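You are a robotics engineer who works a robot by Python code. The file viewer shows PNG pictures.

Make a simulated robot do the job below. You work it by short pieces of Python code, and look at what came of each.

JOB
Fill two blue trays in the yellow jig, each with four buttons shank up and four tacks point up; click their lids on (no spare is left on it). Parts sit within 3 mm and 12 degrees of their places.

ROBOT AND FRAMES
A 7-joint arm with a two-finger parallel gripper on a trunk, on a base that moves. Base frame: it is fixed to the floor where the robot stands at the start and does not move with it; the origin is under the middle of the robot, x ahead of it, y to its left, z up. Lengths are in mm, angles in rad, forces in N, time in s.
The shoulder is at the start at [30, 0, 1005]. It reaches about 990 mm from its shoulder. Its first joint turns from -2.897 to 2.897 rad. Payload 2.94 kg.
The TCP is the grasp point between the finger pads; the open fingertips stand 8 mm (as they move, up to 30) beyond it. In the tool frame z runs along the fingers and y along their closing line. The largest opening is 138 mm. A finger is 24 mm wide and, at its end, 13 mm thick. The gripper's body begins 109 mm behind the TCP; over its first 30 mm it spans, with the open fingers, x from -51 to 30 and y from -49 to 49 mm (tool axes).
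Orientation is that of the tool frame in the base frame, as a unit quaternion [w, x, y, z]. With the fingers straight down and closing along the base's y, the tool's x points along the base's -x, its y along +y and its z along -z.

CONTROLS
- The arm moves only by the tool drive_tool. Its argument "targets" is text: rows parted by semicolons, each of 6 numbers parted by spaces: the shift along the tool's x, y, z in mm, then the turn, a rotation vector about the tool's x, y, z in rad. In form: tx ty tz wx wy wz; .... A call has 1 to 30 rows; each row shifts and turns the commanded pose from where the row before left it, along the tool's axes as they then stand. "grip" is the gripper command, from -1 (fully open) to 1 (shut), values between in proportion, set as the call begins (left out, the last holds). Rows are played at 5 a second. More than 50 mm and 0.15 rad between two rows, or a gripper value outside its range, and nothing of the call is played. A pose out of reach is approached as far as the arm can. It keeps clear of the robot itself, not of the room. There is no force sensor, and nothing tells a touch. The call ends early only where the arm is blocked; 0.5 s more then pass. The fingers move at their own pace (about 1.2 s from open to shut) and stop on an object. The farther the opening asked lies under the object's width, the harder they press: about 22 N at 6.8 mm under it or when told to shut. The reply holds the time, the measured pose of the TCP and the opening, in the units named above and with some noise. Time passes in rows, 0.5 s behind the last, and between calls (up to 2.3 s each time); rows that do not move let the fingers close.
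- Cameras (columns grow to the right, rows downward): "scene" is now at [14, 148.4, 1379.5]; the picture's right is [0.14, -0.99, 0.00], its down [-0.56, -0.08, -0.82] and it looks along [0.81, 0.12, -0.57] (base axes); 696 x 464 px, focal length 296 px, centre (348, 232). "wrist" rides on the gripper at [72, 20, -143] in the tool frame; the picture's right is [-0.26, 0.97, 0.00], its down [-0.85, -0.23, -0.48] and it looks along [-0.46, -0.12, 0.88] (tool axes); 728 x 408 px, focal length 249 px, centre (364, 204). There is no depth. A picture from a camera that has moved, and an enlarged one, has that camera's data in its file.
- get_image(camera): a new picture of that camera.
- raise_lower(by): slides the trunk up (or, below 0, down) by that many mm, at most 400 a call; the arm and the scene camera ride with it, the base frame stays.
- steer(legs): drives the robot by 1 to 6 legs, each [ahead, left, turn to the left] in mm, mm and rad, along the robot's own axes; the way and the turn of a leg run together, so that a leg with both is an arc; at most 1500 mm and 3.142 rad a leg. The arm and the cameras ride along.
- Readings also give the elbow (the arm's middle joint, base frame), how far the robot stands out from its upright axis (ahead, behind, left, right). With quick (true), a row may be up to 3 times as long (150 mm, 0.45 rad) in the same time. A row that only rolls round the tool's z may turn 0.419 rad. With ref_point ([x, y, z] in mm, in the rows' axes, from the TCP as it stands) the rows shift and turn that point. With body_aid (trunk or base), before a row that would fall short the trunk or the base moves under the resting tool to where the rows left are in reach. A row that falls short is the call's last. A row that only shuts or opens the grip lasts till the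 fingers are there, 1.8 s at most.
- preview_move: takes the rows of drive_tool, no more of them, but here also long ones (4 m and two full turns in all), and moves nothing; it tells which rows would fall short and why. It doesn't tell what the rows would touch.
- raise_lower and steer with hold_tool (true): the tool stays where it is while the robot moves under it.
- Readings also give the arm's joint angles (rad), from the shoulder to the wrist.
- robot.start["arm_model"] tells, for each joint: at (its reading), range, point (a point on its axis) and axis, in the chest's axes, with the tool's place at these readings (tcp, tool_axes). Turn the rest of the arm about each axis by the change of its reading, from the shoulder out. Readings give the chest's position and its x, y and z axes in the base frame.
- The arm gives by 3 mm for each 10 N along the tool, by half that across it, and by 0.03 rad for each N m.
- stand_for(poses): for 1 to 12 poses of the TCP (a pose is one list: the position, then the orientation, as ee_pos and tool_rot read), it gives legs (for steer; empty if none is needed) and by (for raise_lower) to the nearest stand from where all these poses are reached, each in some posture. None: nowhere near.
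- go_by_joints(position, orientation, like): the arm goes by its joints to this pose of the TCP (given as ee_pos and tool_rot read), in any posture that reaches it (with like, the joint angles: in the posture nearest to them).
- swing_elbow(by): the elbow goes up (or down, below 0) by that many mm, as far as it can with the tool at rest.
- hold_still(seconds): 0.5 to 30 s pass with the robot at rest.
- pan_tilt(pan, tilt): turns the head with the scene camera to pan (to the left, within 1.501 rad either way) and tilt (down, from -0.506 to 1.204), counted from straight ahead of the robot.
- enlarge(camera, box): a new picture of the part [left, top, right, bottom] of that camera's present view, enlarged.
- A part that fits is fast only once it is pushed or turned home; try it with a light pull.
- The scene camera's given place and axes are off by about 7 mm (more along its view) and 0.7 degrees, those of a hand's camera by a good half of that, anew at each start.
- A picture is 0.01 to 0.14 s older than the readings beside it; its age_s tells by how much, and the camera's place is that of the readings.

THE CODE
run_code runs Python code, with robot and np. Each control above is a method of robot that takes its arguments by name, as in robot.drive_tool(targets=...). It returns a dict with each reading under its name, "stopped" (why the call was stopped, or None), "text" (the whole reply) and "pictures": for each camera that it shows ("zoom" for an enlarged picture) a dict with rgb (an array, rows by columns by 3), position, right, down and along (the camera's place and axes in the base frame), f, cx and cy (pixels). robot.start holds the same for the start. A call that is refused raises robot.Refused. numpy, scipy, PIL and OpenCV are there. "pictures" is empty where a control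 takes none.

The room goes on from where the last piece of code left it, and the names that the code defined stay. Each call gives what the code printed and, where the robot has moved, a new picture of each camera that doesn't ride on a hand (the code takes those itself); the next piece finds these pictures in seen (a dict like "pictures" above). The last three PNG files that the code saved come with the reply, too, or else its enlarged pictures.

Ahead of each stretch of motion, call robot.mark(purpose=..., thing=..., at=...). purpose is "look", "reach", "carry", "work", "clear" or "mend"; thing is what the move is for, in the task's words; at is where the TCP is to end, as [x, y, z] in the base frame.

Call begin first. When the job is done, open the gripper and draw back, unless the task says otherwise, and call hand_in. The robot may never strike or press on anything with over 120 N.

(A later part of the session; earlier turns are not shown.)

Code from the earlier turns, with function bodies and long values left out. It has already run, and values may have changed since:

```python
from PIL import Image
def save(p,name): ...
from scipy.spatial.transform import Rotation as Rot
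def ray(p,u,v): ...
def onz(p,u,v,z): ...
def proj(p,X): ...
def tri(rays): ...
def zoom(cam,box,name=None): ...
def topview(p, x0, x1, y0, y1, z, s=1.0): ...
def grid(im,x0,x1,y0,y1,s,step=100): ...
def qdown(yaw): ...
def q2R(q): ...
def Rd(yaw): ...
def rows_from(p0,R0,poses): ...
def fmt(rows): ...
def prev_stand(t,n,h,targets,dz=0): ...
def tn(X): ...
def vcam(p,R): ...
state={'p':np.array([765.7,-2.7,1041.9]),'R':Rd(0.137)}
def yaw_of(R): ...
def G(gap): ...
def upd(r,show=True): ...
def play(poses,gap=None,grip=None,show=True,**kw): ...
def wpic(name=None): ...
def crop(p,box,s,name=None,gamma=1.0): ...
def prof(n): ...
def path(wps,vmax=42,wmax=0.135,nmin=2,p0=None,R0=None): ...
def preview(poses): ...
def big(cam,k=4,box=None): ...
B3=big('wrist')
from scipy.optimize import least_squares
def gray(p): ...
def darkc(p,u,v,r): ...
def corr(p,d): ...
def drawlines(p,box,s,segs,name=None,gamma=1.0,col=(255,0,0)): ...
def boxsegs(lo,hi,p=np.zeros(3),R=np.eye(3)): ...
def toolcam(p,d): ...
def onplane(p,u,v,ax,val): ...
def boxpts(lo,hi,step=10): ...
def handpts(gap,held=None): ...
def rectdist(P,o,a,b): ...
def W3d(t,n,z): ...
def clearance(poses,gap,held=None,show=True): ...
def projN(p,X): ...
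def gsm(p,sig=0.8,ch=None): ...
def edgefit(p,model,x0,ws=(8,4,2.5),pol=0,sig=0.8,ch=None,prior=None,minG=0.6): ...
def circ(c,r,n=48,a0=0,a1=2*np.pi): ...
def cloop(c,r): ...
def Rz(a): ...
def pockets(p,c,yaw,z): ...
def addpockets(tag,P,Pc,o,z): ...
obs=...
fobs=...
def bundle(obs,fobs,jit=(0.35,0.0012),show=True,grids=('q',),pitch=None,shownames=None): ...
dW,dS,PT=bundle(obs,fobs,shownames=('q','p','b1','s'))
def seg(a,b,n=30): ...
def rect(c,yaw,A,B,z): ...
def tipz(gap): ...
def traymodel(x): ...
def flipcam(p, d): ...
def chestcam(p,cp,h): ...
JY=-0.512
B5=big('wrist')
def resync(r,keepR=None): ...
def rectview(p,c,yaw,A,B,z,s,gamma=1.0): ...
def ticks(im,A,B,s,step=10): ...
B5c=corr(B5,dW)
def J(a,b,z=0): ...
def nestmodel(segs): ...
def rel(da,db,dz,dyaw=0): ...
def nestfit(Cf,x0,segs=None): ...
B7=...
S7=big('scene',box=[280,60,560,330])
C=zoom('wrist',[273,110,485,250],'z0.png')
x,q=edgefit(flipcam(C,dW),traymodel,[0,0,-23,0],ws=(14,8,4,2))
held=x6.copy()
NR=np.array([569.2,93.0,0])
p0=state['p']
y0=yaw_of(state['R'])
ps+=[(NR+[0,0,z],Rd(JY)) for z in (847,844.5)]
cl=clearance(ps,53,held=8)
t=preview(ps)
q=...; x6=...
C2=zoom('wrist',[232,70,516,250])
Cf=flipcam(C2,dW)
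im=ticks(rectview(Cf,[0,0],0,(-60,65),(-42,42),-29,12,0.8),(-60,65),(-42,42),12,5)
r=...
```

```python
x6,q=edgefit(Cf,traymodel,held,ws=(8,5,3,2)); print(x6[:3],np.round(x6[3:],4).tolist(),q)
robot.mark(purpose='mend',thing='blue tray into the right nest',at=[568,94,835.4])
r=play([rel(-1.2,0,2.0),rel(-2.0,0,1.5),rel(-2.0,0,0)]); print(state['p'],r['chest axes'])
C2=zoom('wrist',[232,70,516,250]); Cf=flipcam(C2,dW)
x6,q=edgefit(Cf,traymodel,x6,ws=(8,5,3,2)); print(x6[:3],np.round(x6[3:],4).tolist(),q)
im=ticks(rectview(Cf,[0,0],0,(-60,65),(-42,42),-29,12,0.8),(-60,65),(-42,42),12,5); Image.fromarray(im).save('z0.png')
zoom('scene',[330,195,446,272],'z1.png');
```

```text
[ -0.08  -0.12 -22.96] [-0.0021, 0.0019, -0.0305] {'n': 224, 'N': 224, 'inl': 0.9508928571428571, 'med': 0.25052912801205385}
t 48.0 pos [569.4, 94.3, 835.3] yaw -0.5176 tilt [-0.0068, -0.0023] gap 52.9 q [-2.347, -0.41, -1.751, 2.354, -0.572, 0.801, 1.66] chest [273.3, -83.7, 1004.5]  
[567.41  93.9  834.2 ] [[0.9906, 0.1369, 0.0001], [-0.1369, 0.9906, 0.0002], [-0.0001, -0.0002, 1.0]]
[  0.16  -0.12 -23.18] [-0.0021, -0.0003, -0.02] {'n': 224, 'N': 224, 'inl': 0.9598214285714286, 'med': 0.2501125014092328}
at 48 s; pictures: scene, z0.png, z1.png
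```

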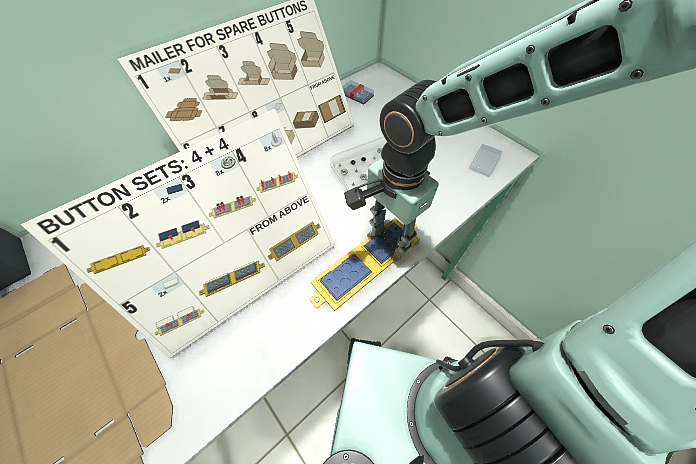

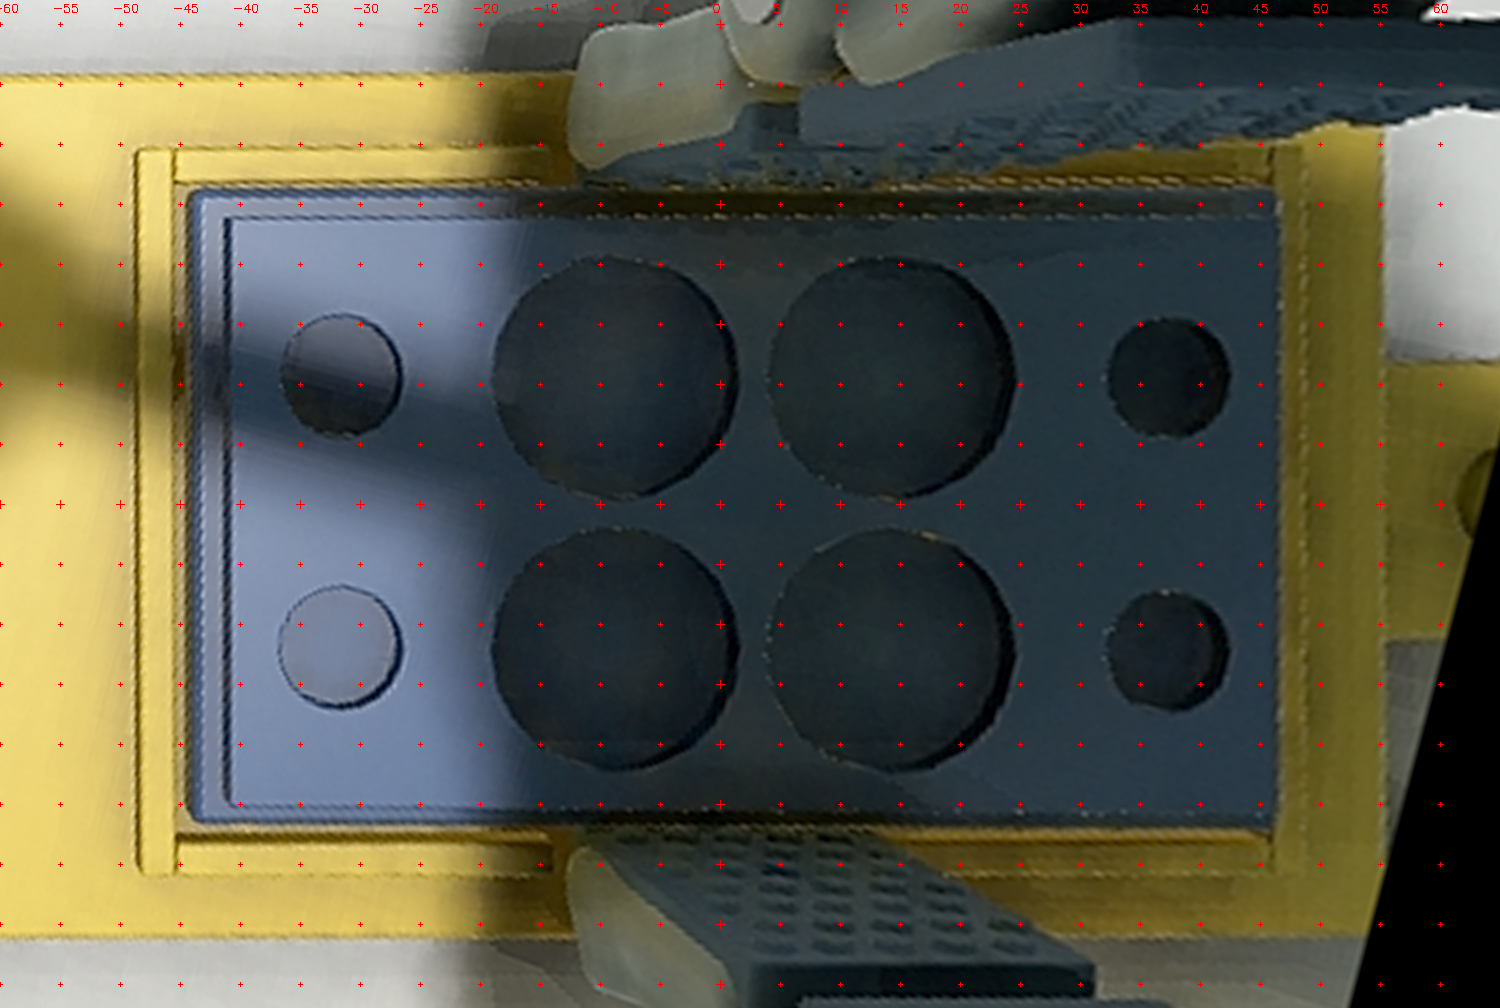

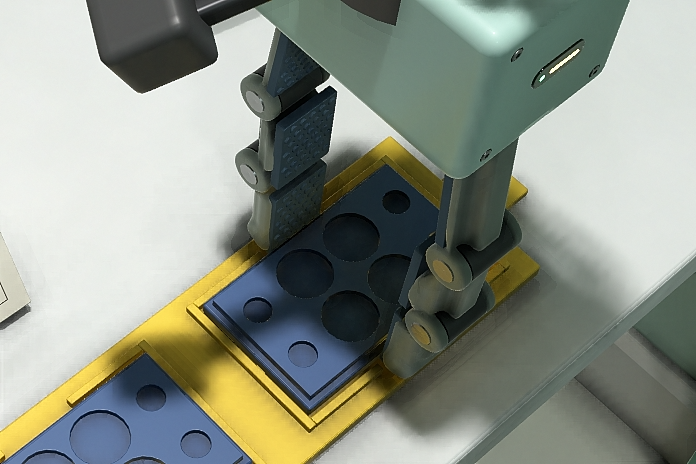

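```python
robot.mark(purpose='clear',thing='blue tray in the right nest',at=[569,93,880])
r=play([rel(0,0,0)],gap=64)
C2=zoom('wrist',[232,70,516,250],'z0.png'); Cf=flipcam(C2,dW)
x6,q=edgefit(Cf,traymodel,x6,ws=(8,5,3,2)); print(x6[:3],np.round(x6[3:],4).tolist(),q)
AM=robot.start['arm_model']
def fk(q,chest,h):
    T=np.eye(4); pts=[]
    for i in range(7):
        ax=np.array(AM['axis'][i],float); ax/=np.linalg.norm(ax); pt=np.array(AM['point'][i],float)
        pts.append((T@np.r_[pt,1])[:3])
        Rm=Rot.from_rotvec(ax*(q[i]-AM['at'][i])).as_matrix(); M=np.eye(4); M[:3,:3]=Rm; M[:3,3]=pt-Rm@pt; T=T@M
    p=(T@np.r_[AM['tcp'],1])[:3]; R=T[:3,:3]@np.array(AM['tool_axes']).T
    return Rz(h)@p+chest,Rz(h)@R,np.array(pts)@Rz(h).T+chest
def ik(p,R,chest,h,q0,q3=None):
    def res(q):
        a,b,_=fk(q,chest,h); return np.r_[a-p,300*Rot.from_matrix(b@R.T).as_rotvec(),(q[2]-(q0[2] if q3 is None else q3))*10]
    s=least_squares(res,q0); return s.x,float(np.abs(s.fun[:6]).max())
print(fk(r['joint angles'],np.array(r['chest position']),0.1373)[0])
for chest,h in [(np.array([273.3,-83.7,1004.5]),0.137),(np.array([270,-135,1060.]),0.65),(np.array([260,-140,1070.]),0.7)]:
    print(chest,h)
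    for nm,p in dict(L=J(-92,-11,838),Lh=J(-59,0,875),R=J(57,0,838),Rh=J(57,0,875),d1=[795,100,835],d2=[860,170,880],lid2=[893,-78,835],lid1=[1020,120,835]).items():
        q,er=ik(np.array(p,float),Rd(JY),chest,h,np.array([0,0.3,0,1.8,0,1,0.]),0); print(' ',nm,q,round(er,1))
```

```text
t 49.1 pos [569.1, 94.1, 834.2] yaw -0.5176 tilt [0.0024, 0.0014] gap 64.0 q [-2.342, -0.403, -1.747, 2.367, -0.576, 0.785, 1.665] chest [273.4, -83.5, 1004.4]  
[  0.31   0.1  -22.03] [-0.0034, -0.0079, 0.0016] {'n': 224, 'N': 224, 'inl': 0.9553571428571429, 'med': 0.2490030918858366}
[567.15  94.59 834.6 ]
[ 273.3  -83.7 1004.5] 0.137
  L [-0.93 -0.02  0.    2.5   0.    0.66  1.58] 0.0
  Lh [-0.81 -0.08 -0.    2.42  0.    0.8   1.46] 0.0
  R [-0.44  0.1   0.    2.36  0.    0.68  1.08] 0.0
  Rh [-0.44  0.01 -0.    2.32  0.    0.81  1.08] 0.0
  d1 [-0.21  0.57 -0.    1.64  0.    0.93  0.86] 0.0
  d2 [-0.28  0.75  0.    1.18  0.    1.21  0.93] 0.0
  lid2 [0.13 0.74 0.   1.34 0.   1.06 0.51] 0.0
  lid1 [-0.13  1.34  0.    0.19 -0.    1.55  0.78] 20.0
[ 270. -135. 1060.] 0.65
  L [-0.45  0.22  0.    2.44  0.    0.48  1.61] 0.0
  Lh [-0.34  0.14  0.    2.38  0.    0.62  1.5 ] 0.0
  R [0.   0.3  0.   2.31 0.   0.53 1.16] 0.0
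  Rh [ 0.    0.2  -0.    2.29  0.    0.65  1.16] 0.0
  d1 [ 0.24  0.71 -0.    1.58  0.    0.85  0.92] 0.0
  d2 [0.18 0.89 0.   1.1  0.   1.16 0.98] 0.0
  lid2 [0.59 0.84 0.   1.32 0.   0.98 0.58] 0.0
  lid1 [ 0.33  1.41  0.    0.19 -0.    1.45  0.83] 27.1
[ 260. -140. 1070.] 0.7
  L [-0.37  0.27  0.    2.41 -0.    0.46  1.58] 0.0
  Lh [-0.27  0.19 -0.    2.36  0.    0.6   1.48] 0.0
  R [ 0.06  0.34 -0.    2.28 -0.    0.52  1.15] 0.0
  Rh [ 0.06  0.25 -0.    2.26  0.    0.63  1.15] 0.0
  d1 [ 0.29  0.75 -0.    1.53  0.    0.86  0.92] 0.0
  d2 [0.23 0.94 0.   1.03 0.   1.17 0.98] 0.0
  lid2 [0.63 0.89 0.   1.27 0.   0.99 0.58] 0.0
  lid1 [ 0.38  1.43  0.    0.19 -0.    1.42  0.83] 32.8
at 49 s; pictures: scene, z0.png
```

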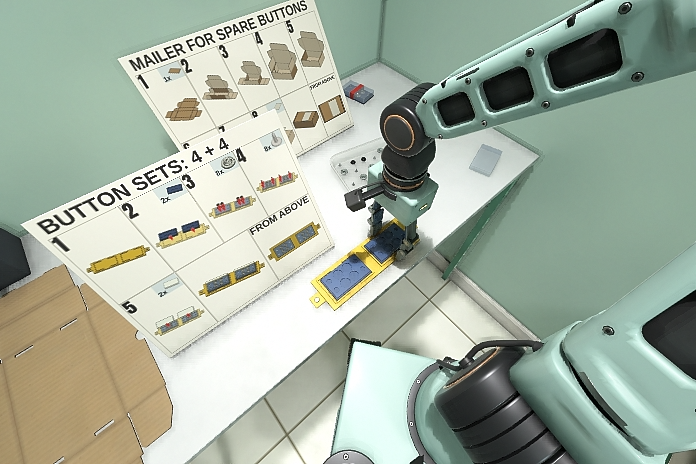

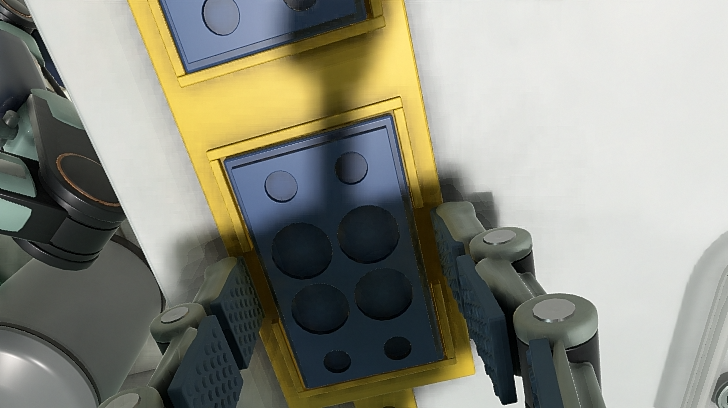

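```python
S7c=corr(S7,dS)
for i in range(9):
    X=PT[f'b{i+1}']
    for P,Pc,k,rr in((B5,B5c,'w',6),(S7,S7c,'s',4)):
        uv=proj(Pc,X); a=darkc(P,uv[0]-.5,uv[1]-.5,rr); print(i+1,k,uv.round(1),np.round(a,1),end=' | ')
    print()
crop(B5,[1700,380,2560,1200],2,'z0.png')
Zd=zoom('scene',[325,125,441,202],'z1.png')
```

```text
1 w [2258.4  540.5] [2257.2  545.1] | 1 s [1376.8  680.3] [1377.   679.5] | 
2 w [2051.6  688.3] [2051.3  692.5] | 2 s [1454.6  700.8] [1454.7  700.1] | 
3 w [1898.1  756. ] [1898.2  759.8] | 3 s [1506.8  728. ] [1506.8  727.5] | 
4 w [2094.4  816.4] [2094.4  819.7] | 4 s [1488.8  660. ] [1489.   659.5] | 
5 w [1938.5  909.1] [1938.9  912.9] | 5 s [1555.6  680.6] [1555.7  680. ] | 
6 w [2188.6  966. ] [2188.9  969.5] | 6 s [1523.4  595.7] [1523.7  595. ] | 
7 w [2068.8 1039.7] [2069.5 1043.4] | 7 s [1579.1  607.9] [1579.6  607.1] | 
8 w [1950.9 1051.7] [1951.3 1055.3] | 8 s [1612.5  638.9] [1613.1  638.6] | 
9 w [1858.4 1062.5] [1867.8 1059.8] | 9 s [1640.8  664.1] [1641.5  663.9] |
at 49 s; pictures: z0.png, z1.png
```

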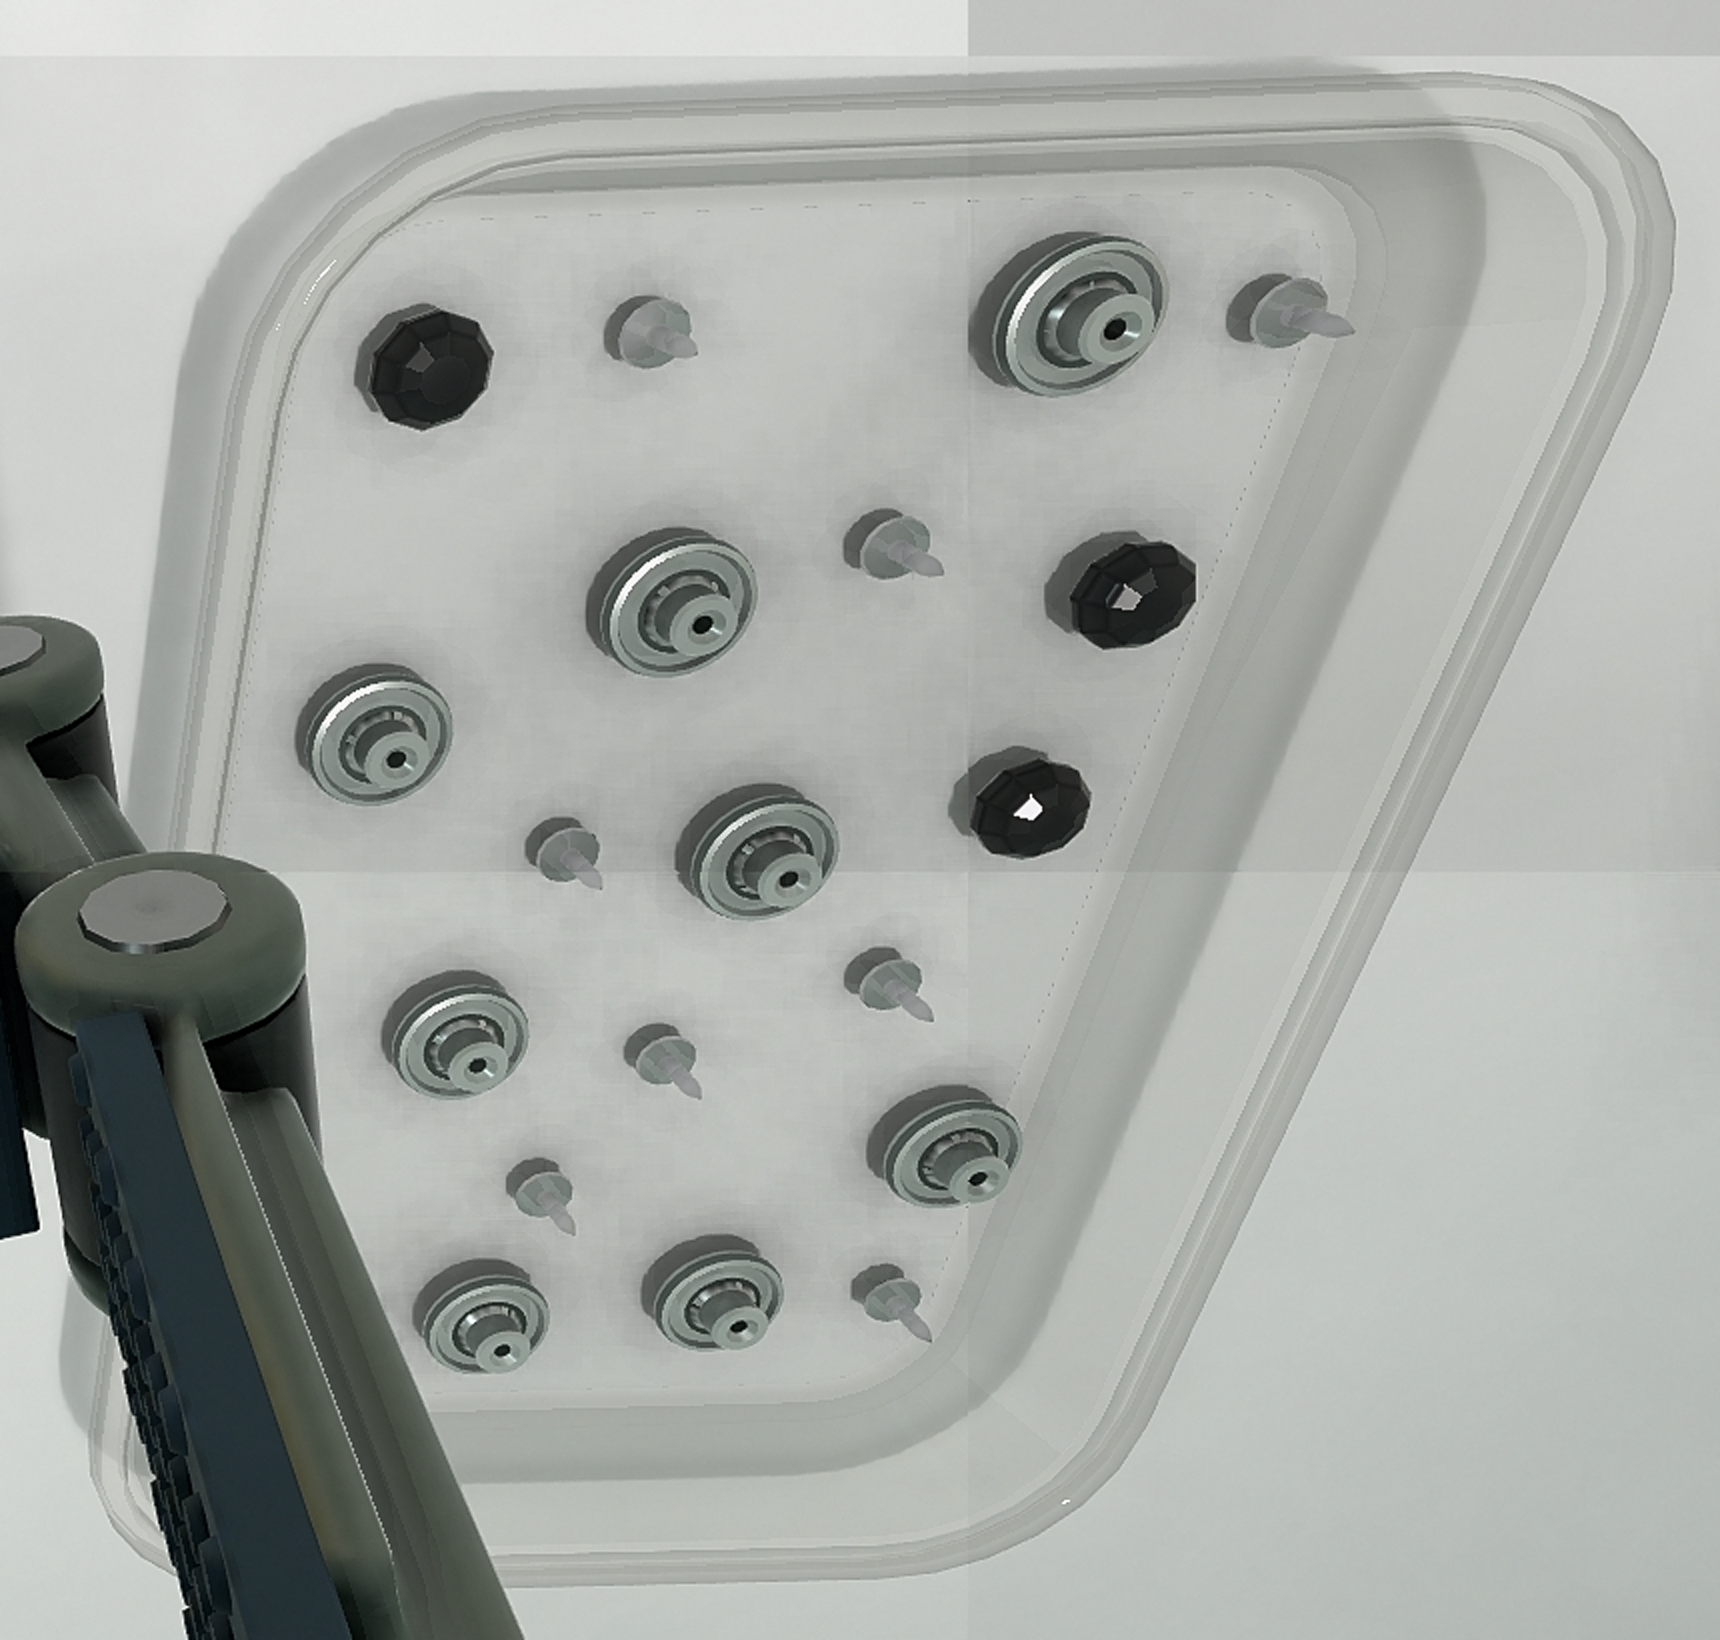

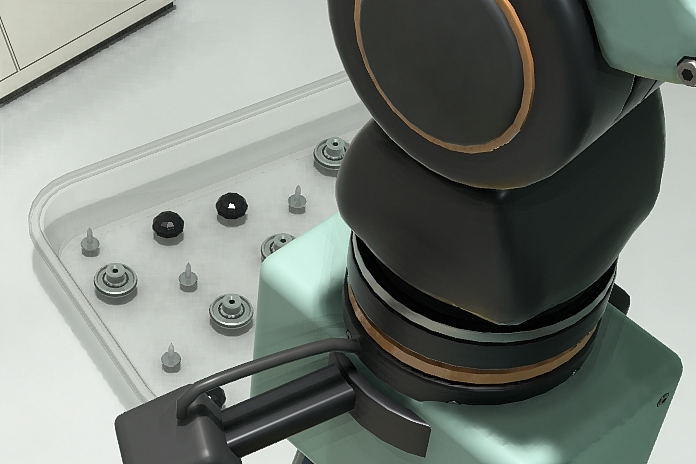

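```python
for i in range(9):
    X=PT[f'b{i+1}']
    if i<8:
        uv=proj(B5c,X)+[0,3.5]; obs.append((f'b{i+1}',B5,'w',*darkc(B5,uv[0]-.5,uv[1]-.5,6),0.5))
    uv=proj(S7c,X); obs.append((f'b{i+1}',S7,'s',*darkc(S7,uv[0]-.5,uv[1]-1,3.5),0.6))
H5=[(1290,313),(657,331),(895,547),(568,856),(890,985),(666,1059),(544,1194),(892,1299)]
Tp5=[(1354,331),(697,355),(943,575),(602,889),(933,1020),(700,1098),(574,1233),(931,1340)]
H3=[(1225,394),(1197,194),(1146,302),(1029,228),(1007,366),(962,295),(898,268),(890,421),(854,132)]
for i in range(9):
    if i<8: obs.append((f't{i+1}',B5,'w',1700+H5[i][0]/2,380+H5[i][1]/2,1.2))
    obs.append((f't{i+1}',B3,'w',100.5+H3[i][0],.5+H3[i][1],1))
# tray 1 pockets from B7
B7c=corr(B7,dW); o7=pockets(B7c,[950.7,0.4],-0.14,806.3); print([(x.round(1).tolist(),round(q['inl'],2)) for x,q in o7])
for k,i in(('p1',1),('p2',0),('p3',7),('p4',6)):
    uv=proj(B7c,[o7[i][0][0],o7[i][0][1],806.3]); obs.append((k,B7,'w',uv[0],uv[1],0.4))
dW,dS,PT=bundle(obs,fobs,jit=(0.6,0.002),grids=('q','p','t'),shownames=('q0','p','b','t'))
B5c=corr(B5,dW);B3c=corr(B3,dW);S7c=corr(S7,dS)
for i in range(8):
    X=PT[f't{i+1}']; print(tri([ray(B5c,1700+Tp5[i][0]/2,380+Tp5[i][1]/2),(X,np.array([0,0,1.]))])[0][2]-X[2],end=' ')
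```

```text
[([916.3, -7.8, 5.0], 1.0), ([919.5, 14.0, 4.9], 0.96), ([938.1, -10.8, 9.9], 0.96), ([941.2, 11.0, 9.9], 1.0), ([959.9, -13.9, 9.9], 1.0), ([962.9, 7.9, 9.9], 0.98), ([981.7, -16.9, 4.9], 1.0), ([984.7, 4.9, 4.9], 1.0)]
wrist [-1.   -1.82 -4.48] [0.0024, 0.0016, -0.0052] sd [0.35 0.53 0.79] [0.0019, 0.0016, 0.0014]
scene [-0.75  0.09 11.13] [-0.0085, -0.0073, -0.007]
pad half 11.84 {'138': (8.02, 0.69), '76': (26.71, 0.95)}
rms 0.3781671133086326 []
fres [ 0.3 -0.5  0.5 -0.5 -0.4  1.3  0.4  0.4 -0.2 -0.1 -0.1  0.6  0.  -0.5
  0.1 -0.5]
jit [[-0.1, -0.0, -0.0, 0.2, -0.2, 0.6], [0.0, -0.0, 0.1, -0.2, -0.1, -0.7], [0.1, 0.0, -0.0, -0.2, 0.1, -0.1], [-0.2, -0.0, 0.3, -0.1, -0.5, -0.2], [-0.1, -0.2, -0.2, 1.3, 0.1, 0.1], [-0.1, -0.0, -0.0, 0.3, -0.3, -1.0], [-0.1, 0.1, -0.0, -0.1, -0.3, 0.1], [-0.2, 0.3, -0.2, -1.7, -0.4, 0.7], [0.1, -0.3, 0.1, 0.8, 0.2, -0.2]]
b1 [727.05 248.81 808.45] [0.47 0.46 1.23]
b2 [727.04 199.27 808.44] [0.46 0.41 1.23]
b3 [716.92 163.62 808.47] [0.46 0.39 1.23]
b4 [766.02 190.1  808.45] [0.51 0.42 1.23]
b5 [763.31 146.8  808.47] [0.51 0.41 1.23]
b6 [827.74 186.22 808.46] [0.6  0.45 1.23]
b7 [829.05 149.73 808.47] [0.61 0.44 1.23]
b8 [809.3  122.96 808.46] [0.58 0.43 1.23]
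b9 [794.1  101.34 808.46] [0.57 0.44 1.23]
p1 [919.22  14.22 805.44] [0.73 0.57 1.33]
p2 [916.07  -7.59 805.45] [0.73 0.62 1.33]
p3 [984.67   5.08 805.44] [1.01 0.63 1.33]
p4 [981.68 -16.75 805.44] [1.   0.69 1.33]
q0 [432.31 526.21 805.73] [0.66 0.72 1.34]
t1 [743.64 266.56 801.96] [0.55 0.52 1.27]
t2 [695.59 214.24 801.97] [0.49 0.45 1.27]
t3 [738.54 221.8  801.97] [0.54 0.47 1.27]
t4 [748.62 172.39 801.95] [0.57 0.46 1.27]
t5 [796.1  193.17 801.96] [0.64 0.48 1.27]
t6 [786.07 165.64 801.96] [0.62 0.47 1.27]
t7 [794.93 141.75 801.95] [0.65 0.49 1.27]
t8 [847.44 168.36 801.96] [0.74 0.51 1.27]
9.007354423202742 9.762719051358204 9.792918072856196 9.608080570592165 9.461187139657568 9.666917787258058 9.38967114112063 9.487349998420427
at 49 s; pictures: none, as the robot has not moved
```

```python
def rings(c,spec): return [(cloop([c[0],c[1],z],rr),col) for rr,z,col in spec]
Rr,Gg,Yy,Mm,Cy=(255,0,0),(0,255,0),(255,255,0),(255,0,255),(0,255,255)
ims=[]
for nm,spec in [('b7',[(3.5,808.45,Rr),(3.5,804.4,Yy),(8.5,802.5,Gg),(8.5,800,Mm)]),('b1',[(3.5,808.45,Rr),(3.5,804.4,Yy),(8.5,802.5,Gg),(8.5,800,Mm)]),('t5',[(4,801.5,Gg),(1.1,808,Rr),(1.1,801.5,Yy),(0.1,811.5,Mm)])]:
    uv=proj(B5c,PT[nm]+[0,0,-3 if nm[0]=='b' else 3]).astype(int); box=[uv[0]-56,uv[1]-50,uv[0]+56,uv[1]+50]
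    ims.append(np.vstack([crop(B5c,box,6),drawlines(B5c,box,6,rings(PT[nm],spec))]))
Image.fromarray(np.hstack(ims)).save('z0.png')
def rrect(c,yaw,A,B,rad,z,n=10):
    P=[]
    for k,(sa,sb) in enumerate([(1,1),(-1,1),(-1,-1),(1,-1)]):
        a=np.linspace(k*np.pi/2,(k+1)*np.pi/2,n); P.append(np.c_[sa*(A/2-rad)+rad*np.cos(a),sb*(B/2-rad)+rad*np.sin(a),np.full(n,z)])
    P=np.vstack(P); P=np.vstack([P,P[:1]]); return P@Rz(yaw).T+np.r_[c[:2],0]
DC=np.array([772,183.]);DY=-0.75
A=(-115,115);Bq=(-90,90)
Image.fromarray(np.vstack([np.hstack([ticks(rectview(p,DC,DY,A,Bq,z,3.5),A,Bq,3.5,20) for p in (B5c,B3c)]) for z in (800,822)])).save('z1.png')
```

```text
at 49 s; pictures: z1.png
```

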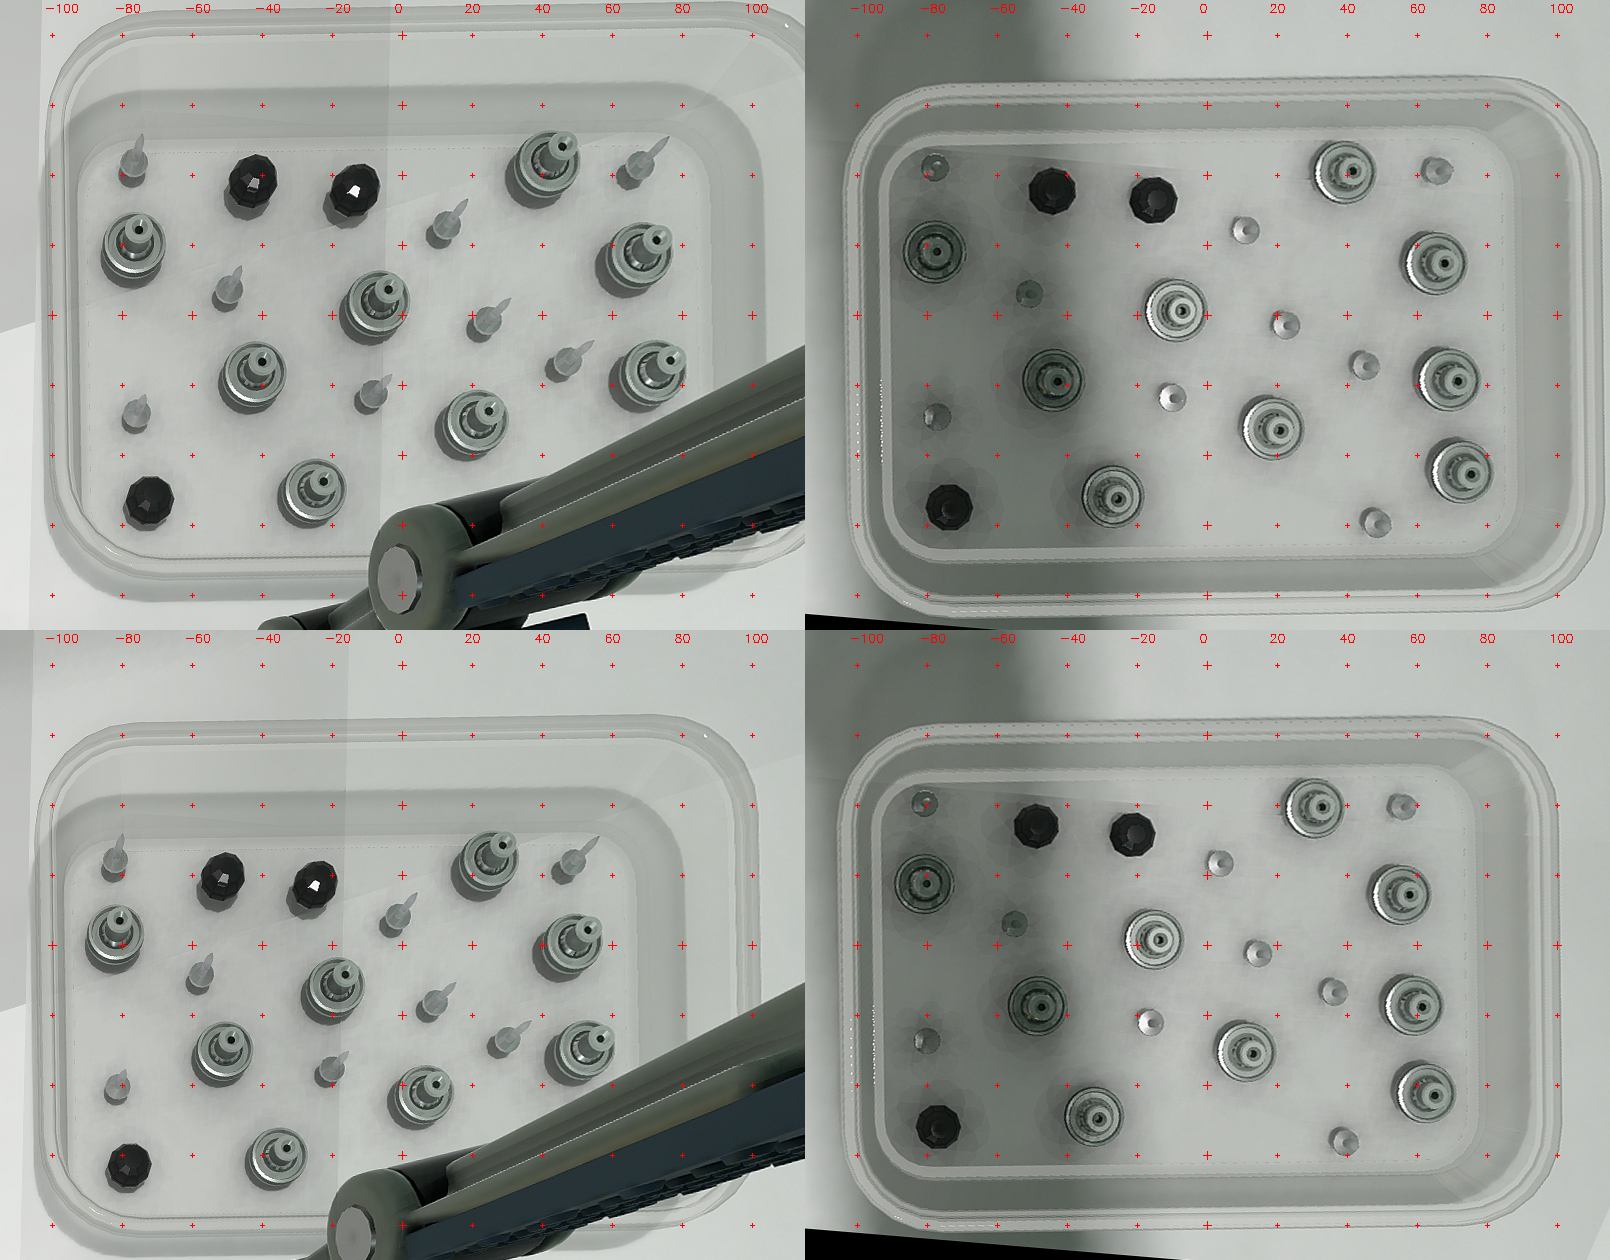

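View /workdir/runs/start0/z0.png

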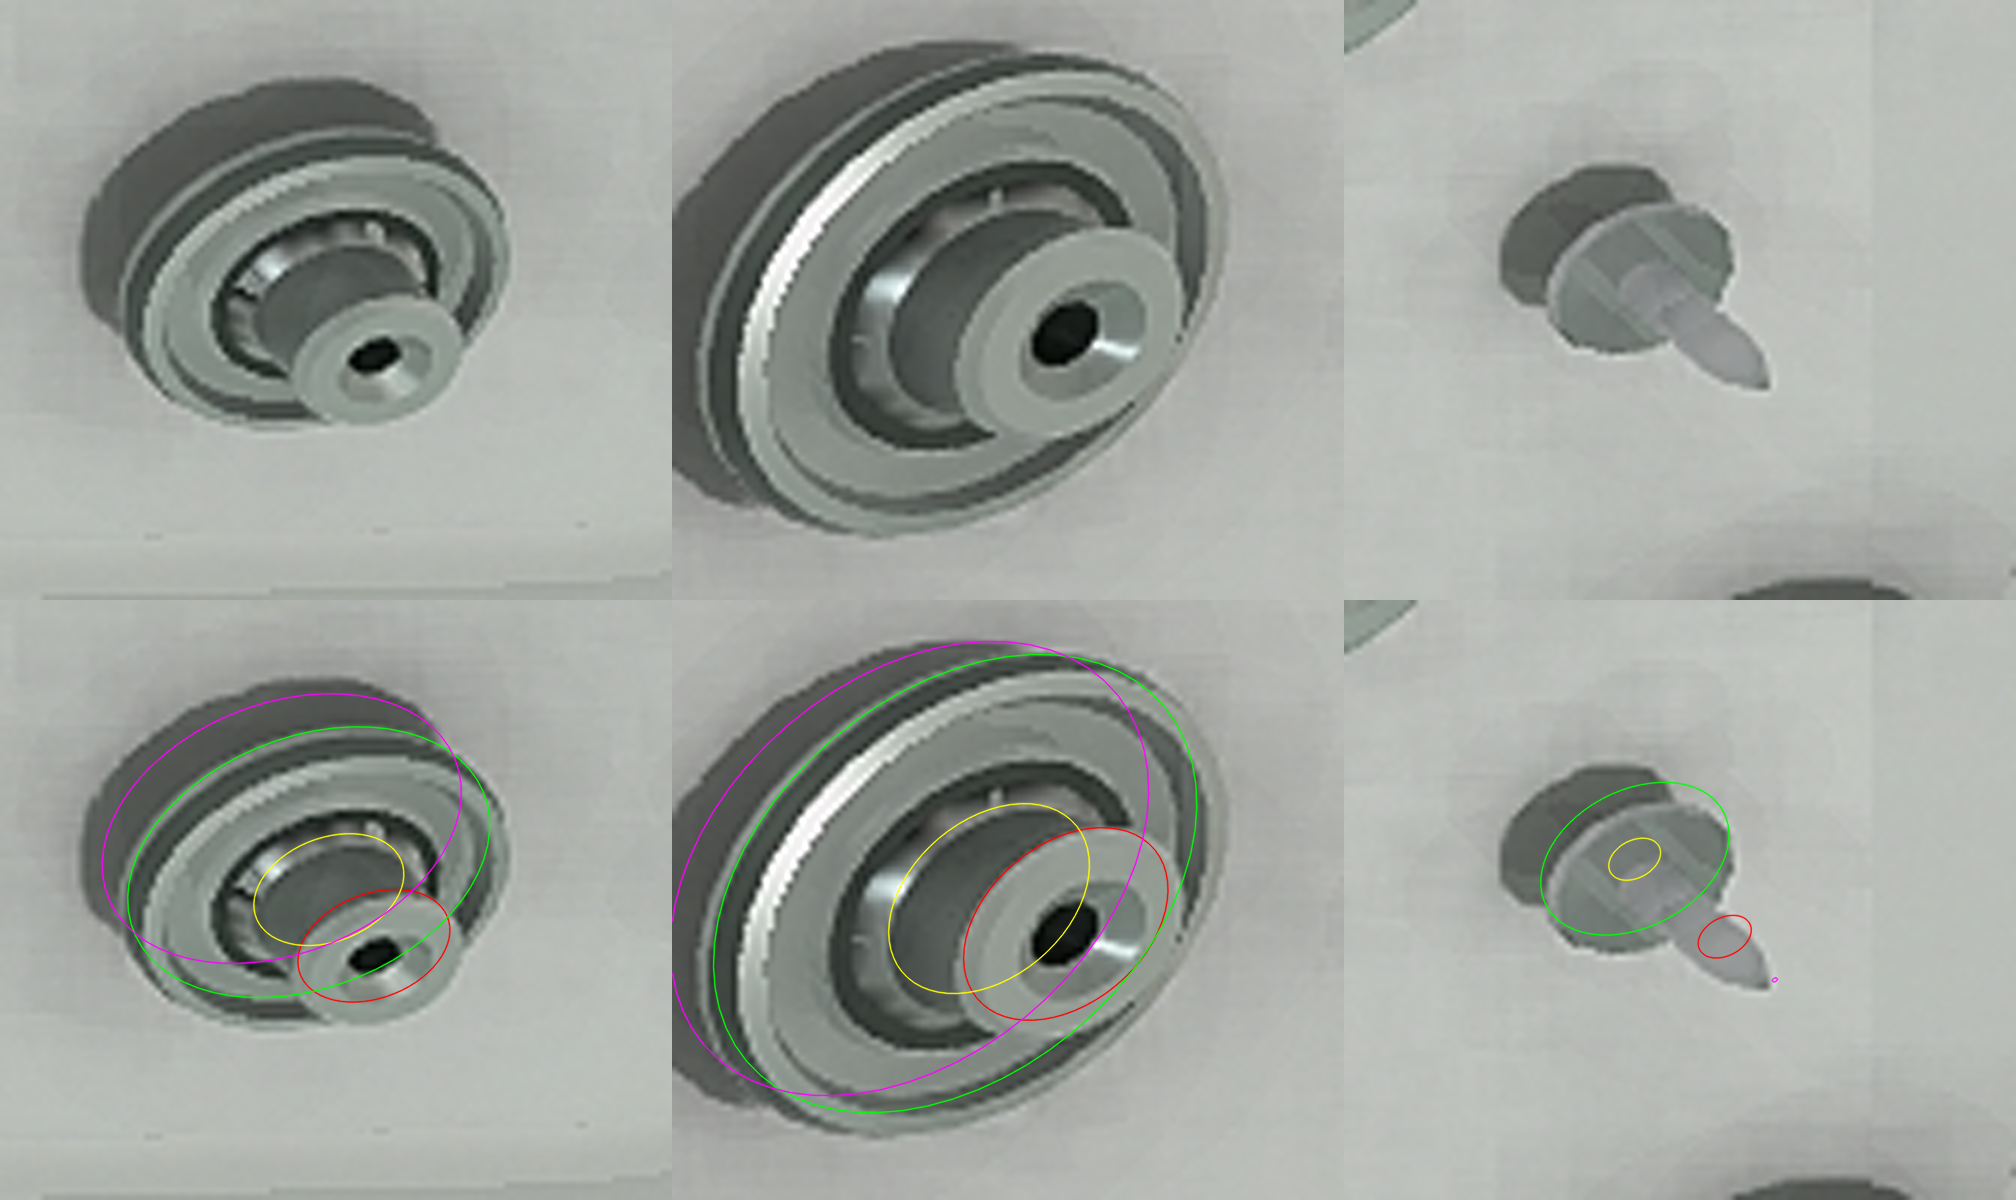

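```python
def Dp(a,b): return (np.r_[DC,0]+Rz(DY)@[a,b,0])[:2]
parts={f'b{i}':PT[f'b{i}'][:2].copy() for i in range(1,10)}
parts.update({f't{i}':PT[f't{i}'][:2].copy() for i in range(1,9)})
parts['t9']=onz(B3c,954.5,132.5,801.9)[:2]
for i,(u,v) in enumerate([(1178,114),(1074,383),(1143,383)]): parts[f'k{i+1}']=onz(B3c,u+100.5,v+.5,805)[:2]
def wall_d(P):
    Q=(P-Dp(-1.5,-8.5))@Rz(DY+0.008)[:2,:2]; q=np.abs(Q)-np.array([89,59.5])+12
    return -(np.linalg.norm(np.maximum(q,0),axis=-1)+np.minimum(q.max(-1),0)-12)
def pick_clear(nm,yaw,aoff,left,gap):
    R=Rz(yaw)[:2,:2]; c=parts[nm]-R@[aoff,0]; hb=gap/2+13; best=(99,'')
    for k in left:
        if k==nm: continue
        q=np.abs(R.T@(parts[k]-c))-[12,hb]; d=np.linalg.norm(np.maximum(q,0))+min(q.max(),0)
        d-={'b':4,'t':1.5,'k':6.8}[k[0]]
        best=min(best,(d,k))
    C=np.array([[12,hb],[12,-hb],[-12,hb],[-12,-hb]])@R.T+c
    return min(best,(wall_d(C).min(),'wall'))
left=set(parts)
np.set_printoptions(linewidth=200)
ys=np.arange(-1.3,1.85,0.15); print(ys)
for nm in sorted(parts):
    if nm[0]=='k': continue
    L=left if nm[0]=='b' else {k for k in left if k[0]!='b'}
    print(nm,parts[nm].round(1),' '.join('%4.1f'%pick_clear(nm,y,0,L,14 if nm[0]=='b' else 9)[0] for y in ys))
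```

```text
[-1.3  -1.15 -1.   -0.85 -0.7  -0.55 -0.4  -0.25 -0.1   0.05  0.2   0.35  0.5   0.65  0.8   0.95  1.1   1.25  1.4   1.55  1.7   1.85]
b1 [727.  248.8] -7.8 -6.0 -3.7 -1.1  0.1 -2.6 -5.0 -7.1 -8.6 -9.7 -10.3 -10.3 -9.8 -8.9 -7.4 -8.3 -9.5 -10.2 -10.3 -10.0 -9.1 -7.7
b2 [727.  199.3]  5.1  2.4  0.5  2.0  3.1  3.7  3.7  3.2  2.1  0.5  2.2  5.0  7.4  9.3 10.7 11.5 10.1  9.7 10.7  9.3  7.4  5.0
b3 [716.9 163.6] -6.8 -6.6 -5.9 -4.7 -4.0 -5.4 -6.4 -6.8 -6.7 -6.1 -5.0 -3.4 -1.3  1.1  3.9  2.2 -0.4 -2.6 -4.4 -5.7 -6.5 -6.8
b4 [766.  190.1]  0.1  1.6  2.3  3.3  3.3  2.7  1.6  0.0  2.0  2.2  3.3  5.7  8.5 10.1  9.7  6.9  5.5  6.1  6.9  4.6  1.8  0.1
b5 [763.3 146.8]  5.5  7.0  7.8  8.0  7.6  6.5  4.9  5.1  5.0  5.0  6.5  7.6  8.0  7.8  6.9  5.3  4.8  6.4  8.9  6.2  4.7  5.6
b6 [827.7 186.2] -12.3 -12.1 -11.4 -10.2 -9.5 -10.9 -11.9 -12.3 -12.2 -11.6 -10.5 -8.9 -6.8 -4.4 -1.6 -3.4 -5.9 -8.2 -9.9 -11.2 -12.1 -12.3
b7 [829.  149.7]  1.4  2.9  4.0  4.6  4.6  4.0  2.8  1.4  1.3  0.2 -0.3 -0.4  0.1  1.1  2.6  1.6  0.4 -0.3 -0.4 -0.0  0.8  1.4
b8 [809.3 123. ] -1.4 -0.9  0.5  1.7  2.3  2.4  1.4 -0.7 -2.2 -3.3 -3.9 -3.9 -3.4 -2.4 -1.0 -1.9 -3.1 -3.8 -3.9 -3.6 -2.7 -1.3
b9 [794.1 101.3] -4.8 -3.0 -0.7  0.0 -0.5 -1.4 -2.6 -4.1 -5.6 -6.7 -7.3 -7.3 -6.8 -5.9 -4.4 -5.3 -6.5 -7.2 -7.4 -7.0 -6.1 -4.7
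t1 [743.6 266.6] -12.6 -12.4 -12.1 -11.8 -11.4 -11.0 -11.9 -12.5 -12.6 -12.4 -12.1 -11.8 -11.4 -11.0 -10.5 -10.0 -9.5 -9.5 -11.0 -12.0 -12.5 -12.6
t2 [695.6 214.2] -6.3 -4.8 -2.9 -0.7  0.4 -2.0 -4.0 -5.7 -7.0 -7.7 -8.1 -7.9 -7.3 -6.2 -4.7 -5.7 -6.9 -7.7 -8.1 -7.9 -7.3 -6.2
t3 [738.5 221.8]  3.6  4.8  5.4  5.3  4.6  3.2  1.9  2.0  3.6  6.1  8.2  9.8 10.7 11.0 10.5  9.5  7.8  5.5  3.1  1.8  2.1  3.6
t4 [748.6 172.4] 15.9 15.3 15.9 17.3 19.5 22.0 23.6 23.3 23.2 23.5 21.9 19.4 17.3 15.8 15.3 15.9 17.4 18.7 19.1 18.6 17.3 15.8
t5 [796.1 193.2]  6.0  6.4  6.7  7.0  8.4  6.6  4.2  2.0  1.0  1.6  3.2  4.3  4.7  4.4  3.5  2.0  1.0  1.6  3.6  6.1  6.1  6.0
t6 [786.1 165.6] 10.3  8.0  6.7  7.0  8.5  6.5  4.1  2.8  3.9  5.3  6.2  6.5  6.2  5.4  4.0  2.8  3.9  6.4  8.5 10.2 11.3 10.2
t7 [794.9 141.7] 11.9 11.9 11.4 10.3  8.7  6.5  4.1  2.8  3.9  5.3  6.2  6.5  6.2  5.4  4.0  2.8  3.9  6.4  8.5 10.2 11.3 11.9
t8 [847.4 168.4] -10.4 -10.0 -9.2 -7.9 -7.2 -8.6 -9.7 -10.3 -10.4 -10.0 -9.2 -7.9 -6.2 -4.1 -2.9 -4.3 -5.8 -7.3 -8.7 -9.7 -10.3 -10.4
t9 [766.3 107.2] -12.9 -12.5 -11.7 -10.4 -9.7 -11.2 -12.2 -12.8 -12.9 -12.5 -11.7 -10.4 -8.7 -6.6 -4.2 -5.7 -7.9 -9.8 -11.3 -12.3 -12.8 -12.9
at 49 s; pictures: none, as the robot has not moved
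```

```python
sg=[]
for i in range(8):
    c=PT[f'q{i}']; rr=9.87 if 2<=i<=5 else 4.88
    sg+=[(cloop(c,rr),Rr),(cloop(c-[0,0,2],rr),Gg),(cloop(c-[0,0,3],rr),Yy)]
a=drawlines(B3c,[2380,160,2500,280],8,sg,gamma=0.6); Image.fromarray(np.hstack([crop(B3c,[2380,160,2500,280],8,None,0.6),a])).save('z0.png')
chest=np.array(state['r']['chest position']); q0=np.array(state['r']['joint angles'])
pl=np.array([590,80,915.]); qa,er=ik(pl,Rd(JY+0.2),chest,0.137,q0); print(qa,er)
ph=np.r_[parts['b2'],915.]; qb,er=ik(ph,Rd(0.8),chest,0.137,np.array([-0.4,0.5,0,1.5,0,1,0]),0); print(qb,er)
tr=[fk(qa+(qb-qa)*u,chest,0.137)[:2] for u in np.linspace(0,1,11)]
for p,R in tr: print(p,R[:2,2],round(yaw_of(R),2))
clearance(tr,14);
```

```text
[-2.    0.22 -1.75  2.23  0.26  0.97  0.55] 1.1312769166368885e-13
[-0.44  0.43 -0.    1.62  0.    1.09 -0.22] 3.410605131648481e-13
[590.  80. 915.] [-0. -0.] -0.31
[606.49  88.67 919.82] [ 0.02 -0.04] -0.19
[621.85  98.43 922.06] [ 0.04 -0.07] -0.07
[636.25 109.16 921.83] [ 0.05 -0.1 ] 0.05
[649.82 120.75 919.56] [ 0.05 -0.12] 0.16
[662.71 133.07 915.92] [ 0.05 -0.13] 0.28
[675.12 146.   911.81] [ 0.04 -0.13] 0.39
[687.35 159.39 908.38] [ 0.03 -0.11] 0.5
[699.75 173.02 906.87] [ 0.02 -0.09] 0.6
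[712.81 186.51 908.64] [ 0.01 -0.05] 0.7
[727.04 199.27 915.  ] [0. 0.] 0.8
{}
at 49 s; pictures: z0.png
```

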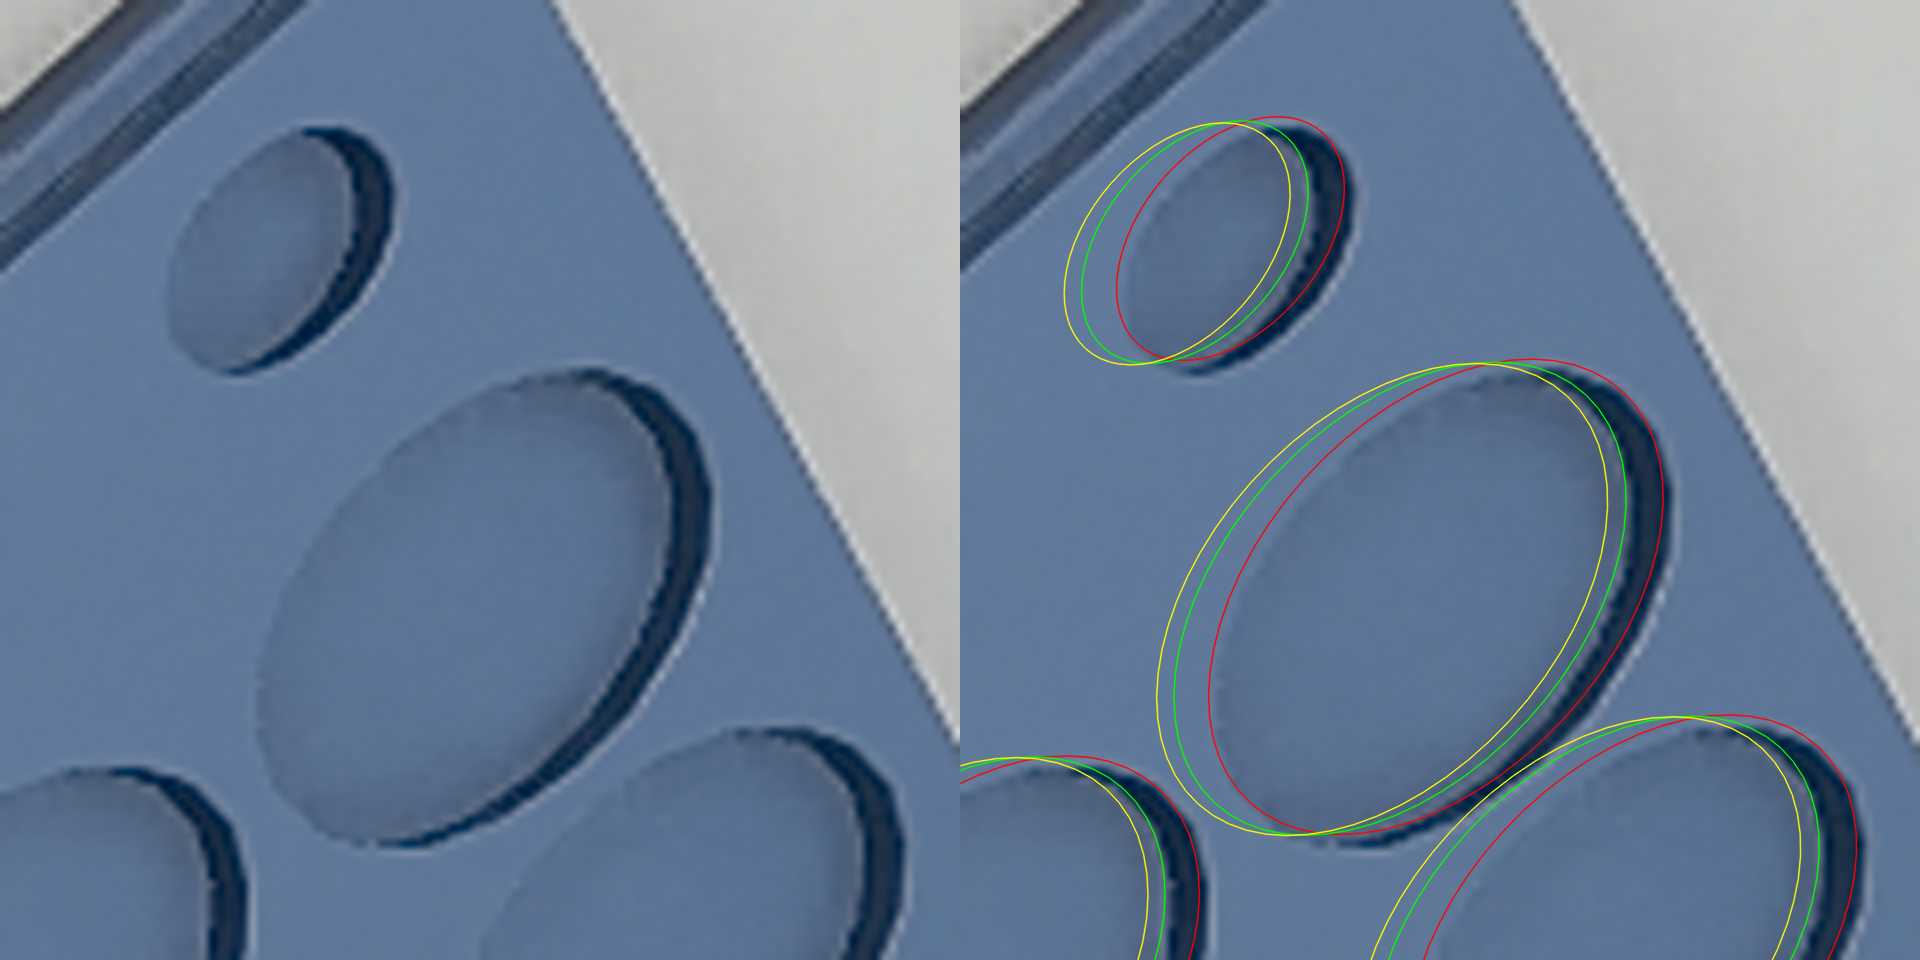

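```python
robot.mark(purpose='reach',thing='first button in the dish',at=[727,199,834])
p0=state['p']
ps=path([(p0+[0.5,0,22],Rd(JY)),([580,98,892],Rd(JY+0.1)),([612,112,915],Rd(JY+0.3))])
preview(ps); r=play(ps)
chest=np.array(r['chest position']); qa=np.array(r['joint angles'])
ph=np.r_[parts['b2'],905.]; qb,er=ik(ph,Rd(0.9),chest,0.137,np.array([-0.4,0.5,0,1.5,0,1,0]),0); print(qb,er)
tr=[fk(qa+(qb-qa)*u,chest,0.137)[:2] for u in np.linspace(0,1,11)]
for p,R in tr: print(p,R[:2,2],round(yaw_of(R),2))
clearance(tr,64);
```

```text
4 rows: every row is in reach
t 50.6 pos [611.9, 111.7, 915.0] yaw -0.2145 tilt [-0.0006, -0.006] gap 64.0 q [-2.262, -0.482, -1.574, 2.119, -0.552, 1.094, 1.314] chest [273.4, -83.5, 1004.4]  
[-0.44  0.44  0.    1.63  0.    1.07 -0.32] 8.93266202947588e-13
[611.51 112.27 915.13] [-0. -0.] -0.21
[632.67 114.19 960.39] [0.1  0.03] -0.13
[646.99 117.8  997.74] [0.19 0.03] -0.04
[ 656.96  124.88 1024.26] [0.25 0.02] 0.07
[ 665.27  135.57 1038.04] [ 0.29 -0.01] 0.2
[ 673.98  148.66 1038.44] [ 0.3  -0.04] 0.33
[ 684.02  162.26 1026.11] [ 0.29 -0.07] 0.46
[ 695.18  174.64 1003.04] [ 0.25 -0.08] 0.58
[706.56 184.78 972.38] [ 0.18 -0.08] 0.69
[717.23 192.72 938.17] [ 0.1  -0.06] 0.8
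[727.04 199.27 905.  ] [-0.  0.] 0.9
{'card1': (79, 0, [16.0, 65.0, 3.0])}
at 51 s; pictures: scene
```

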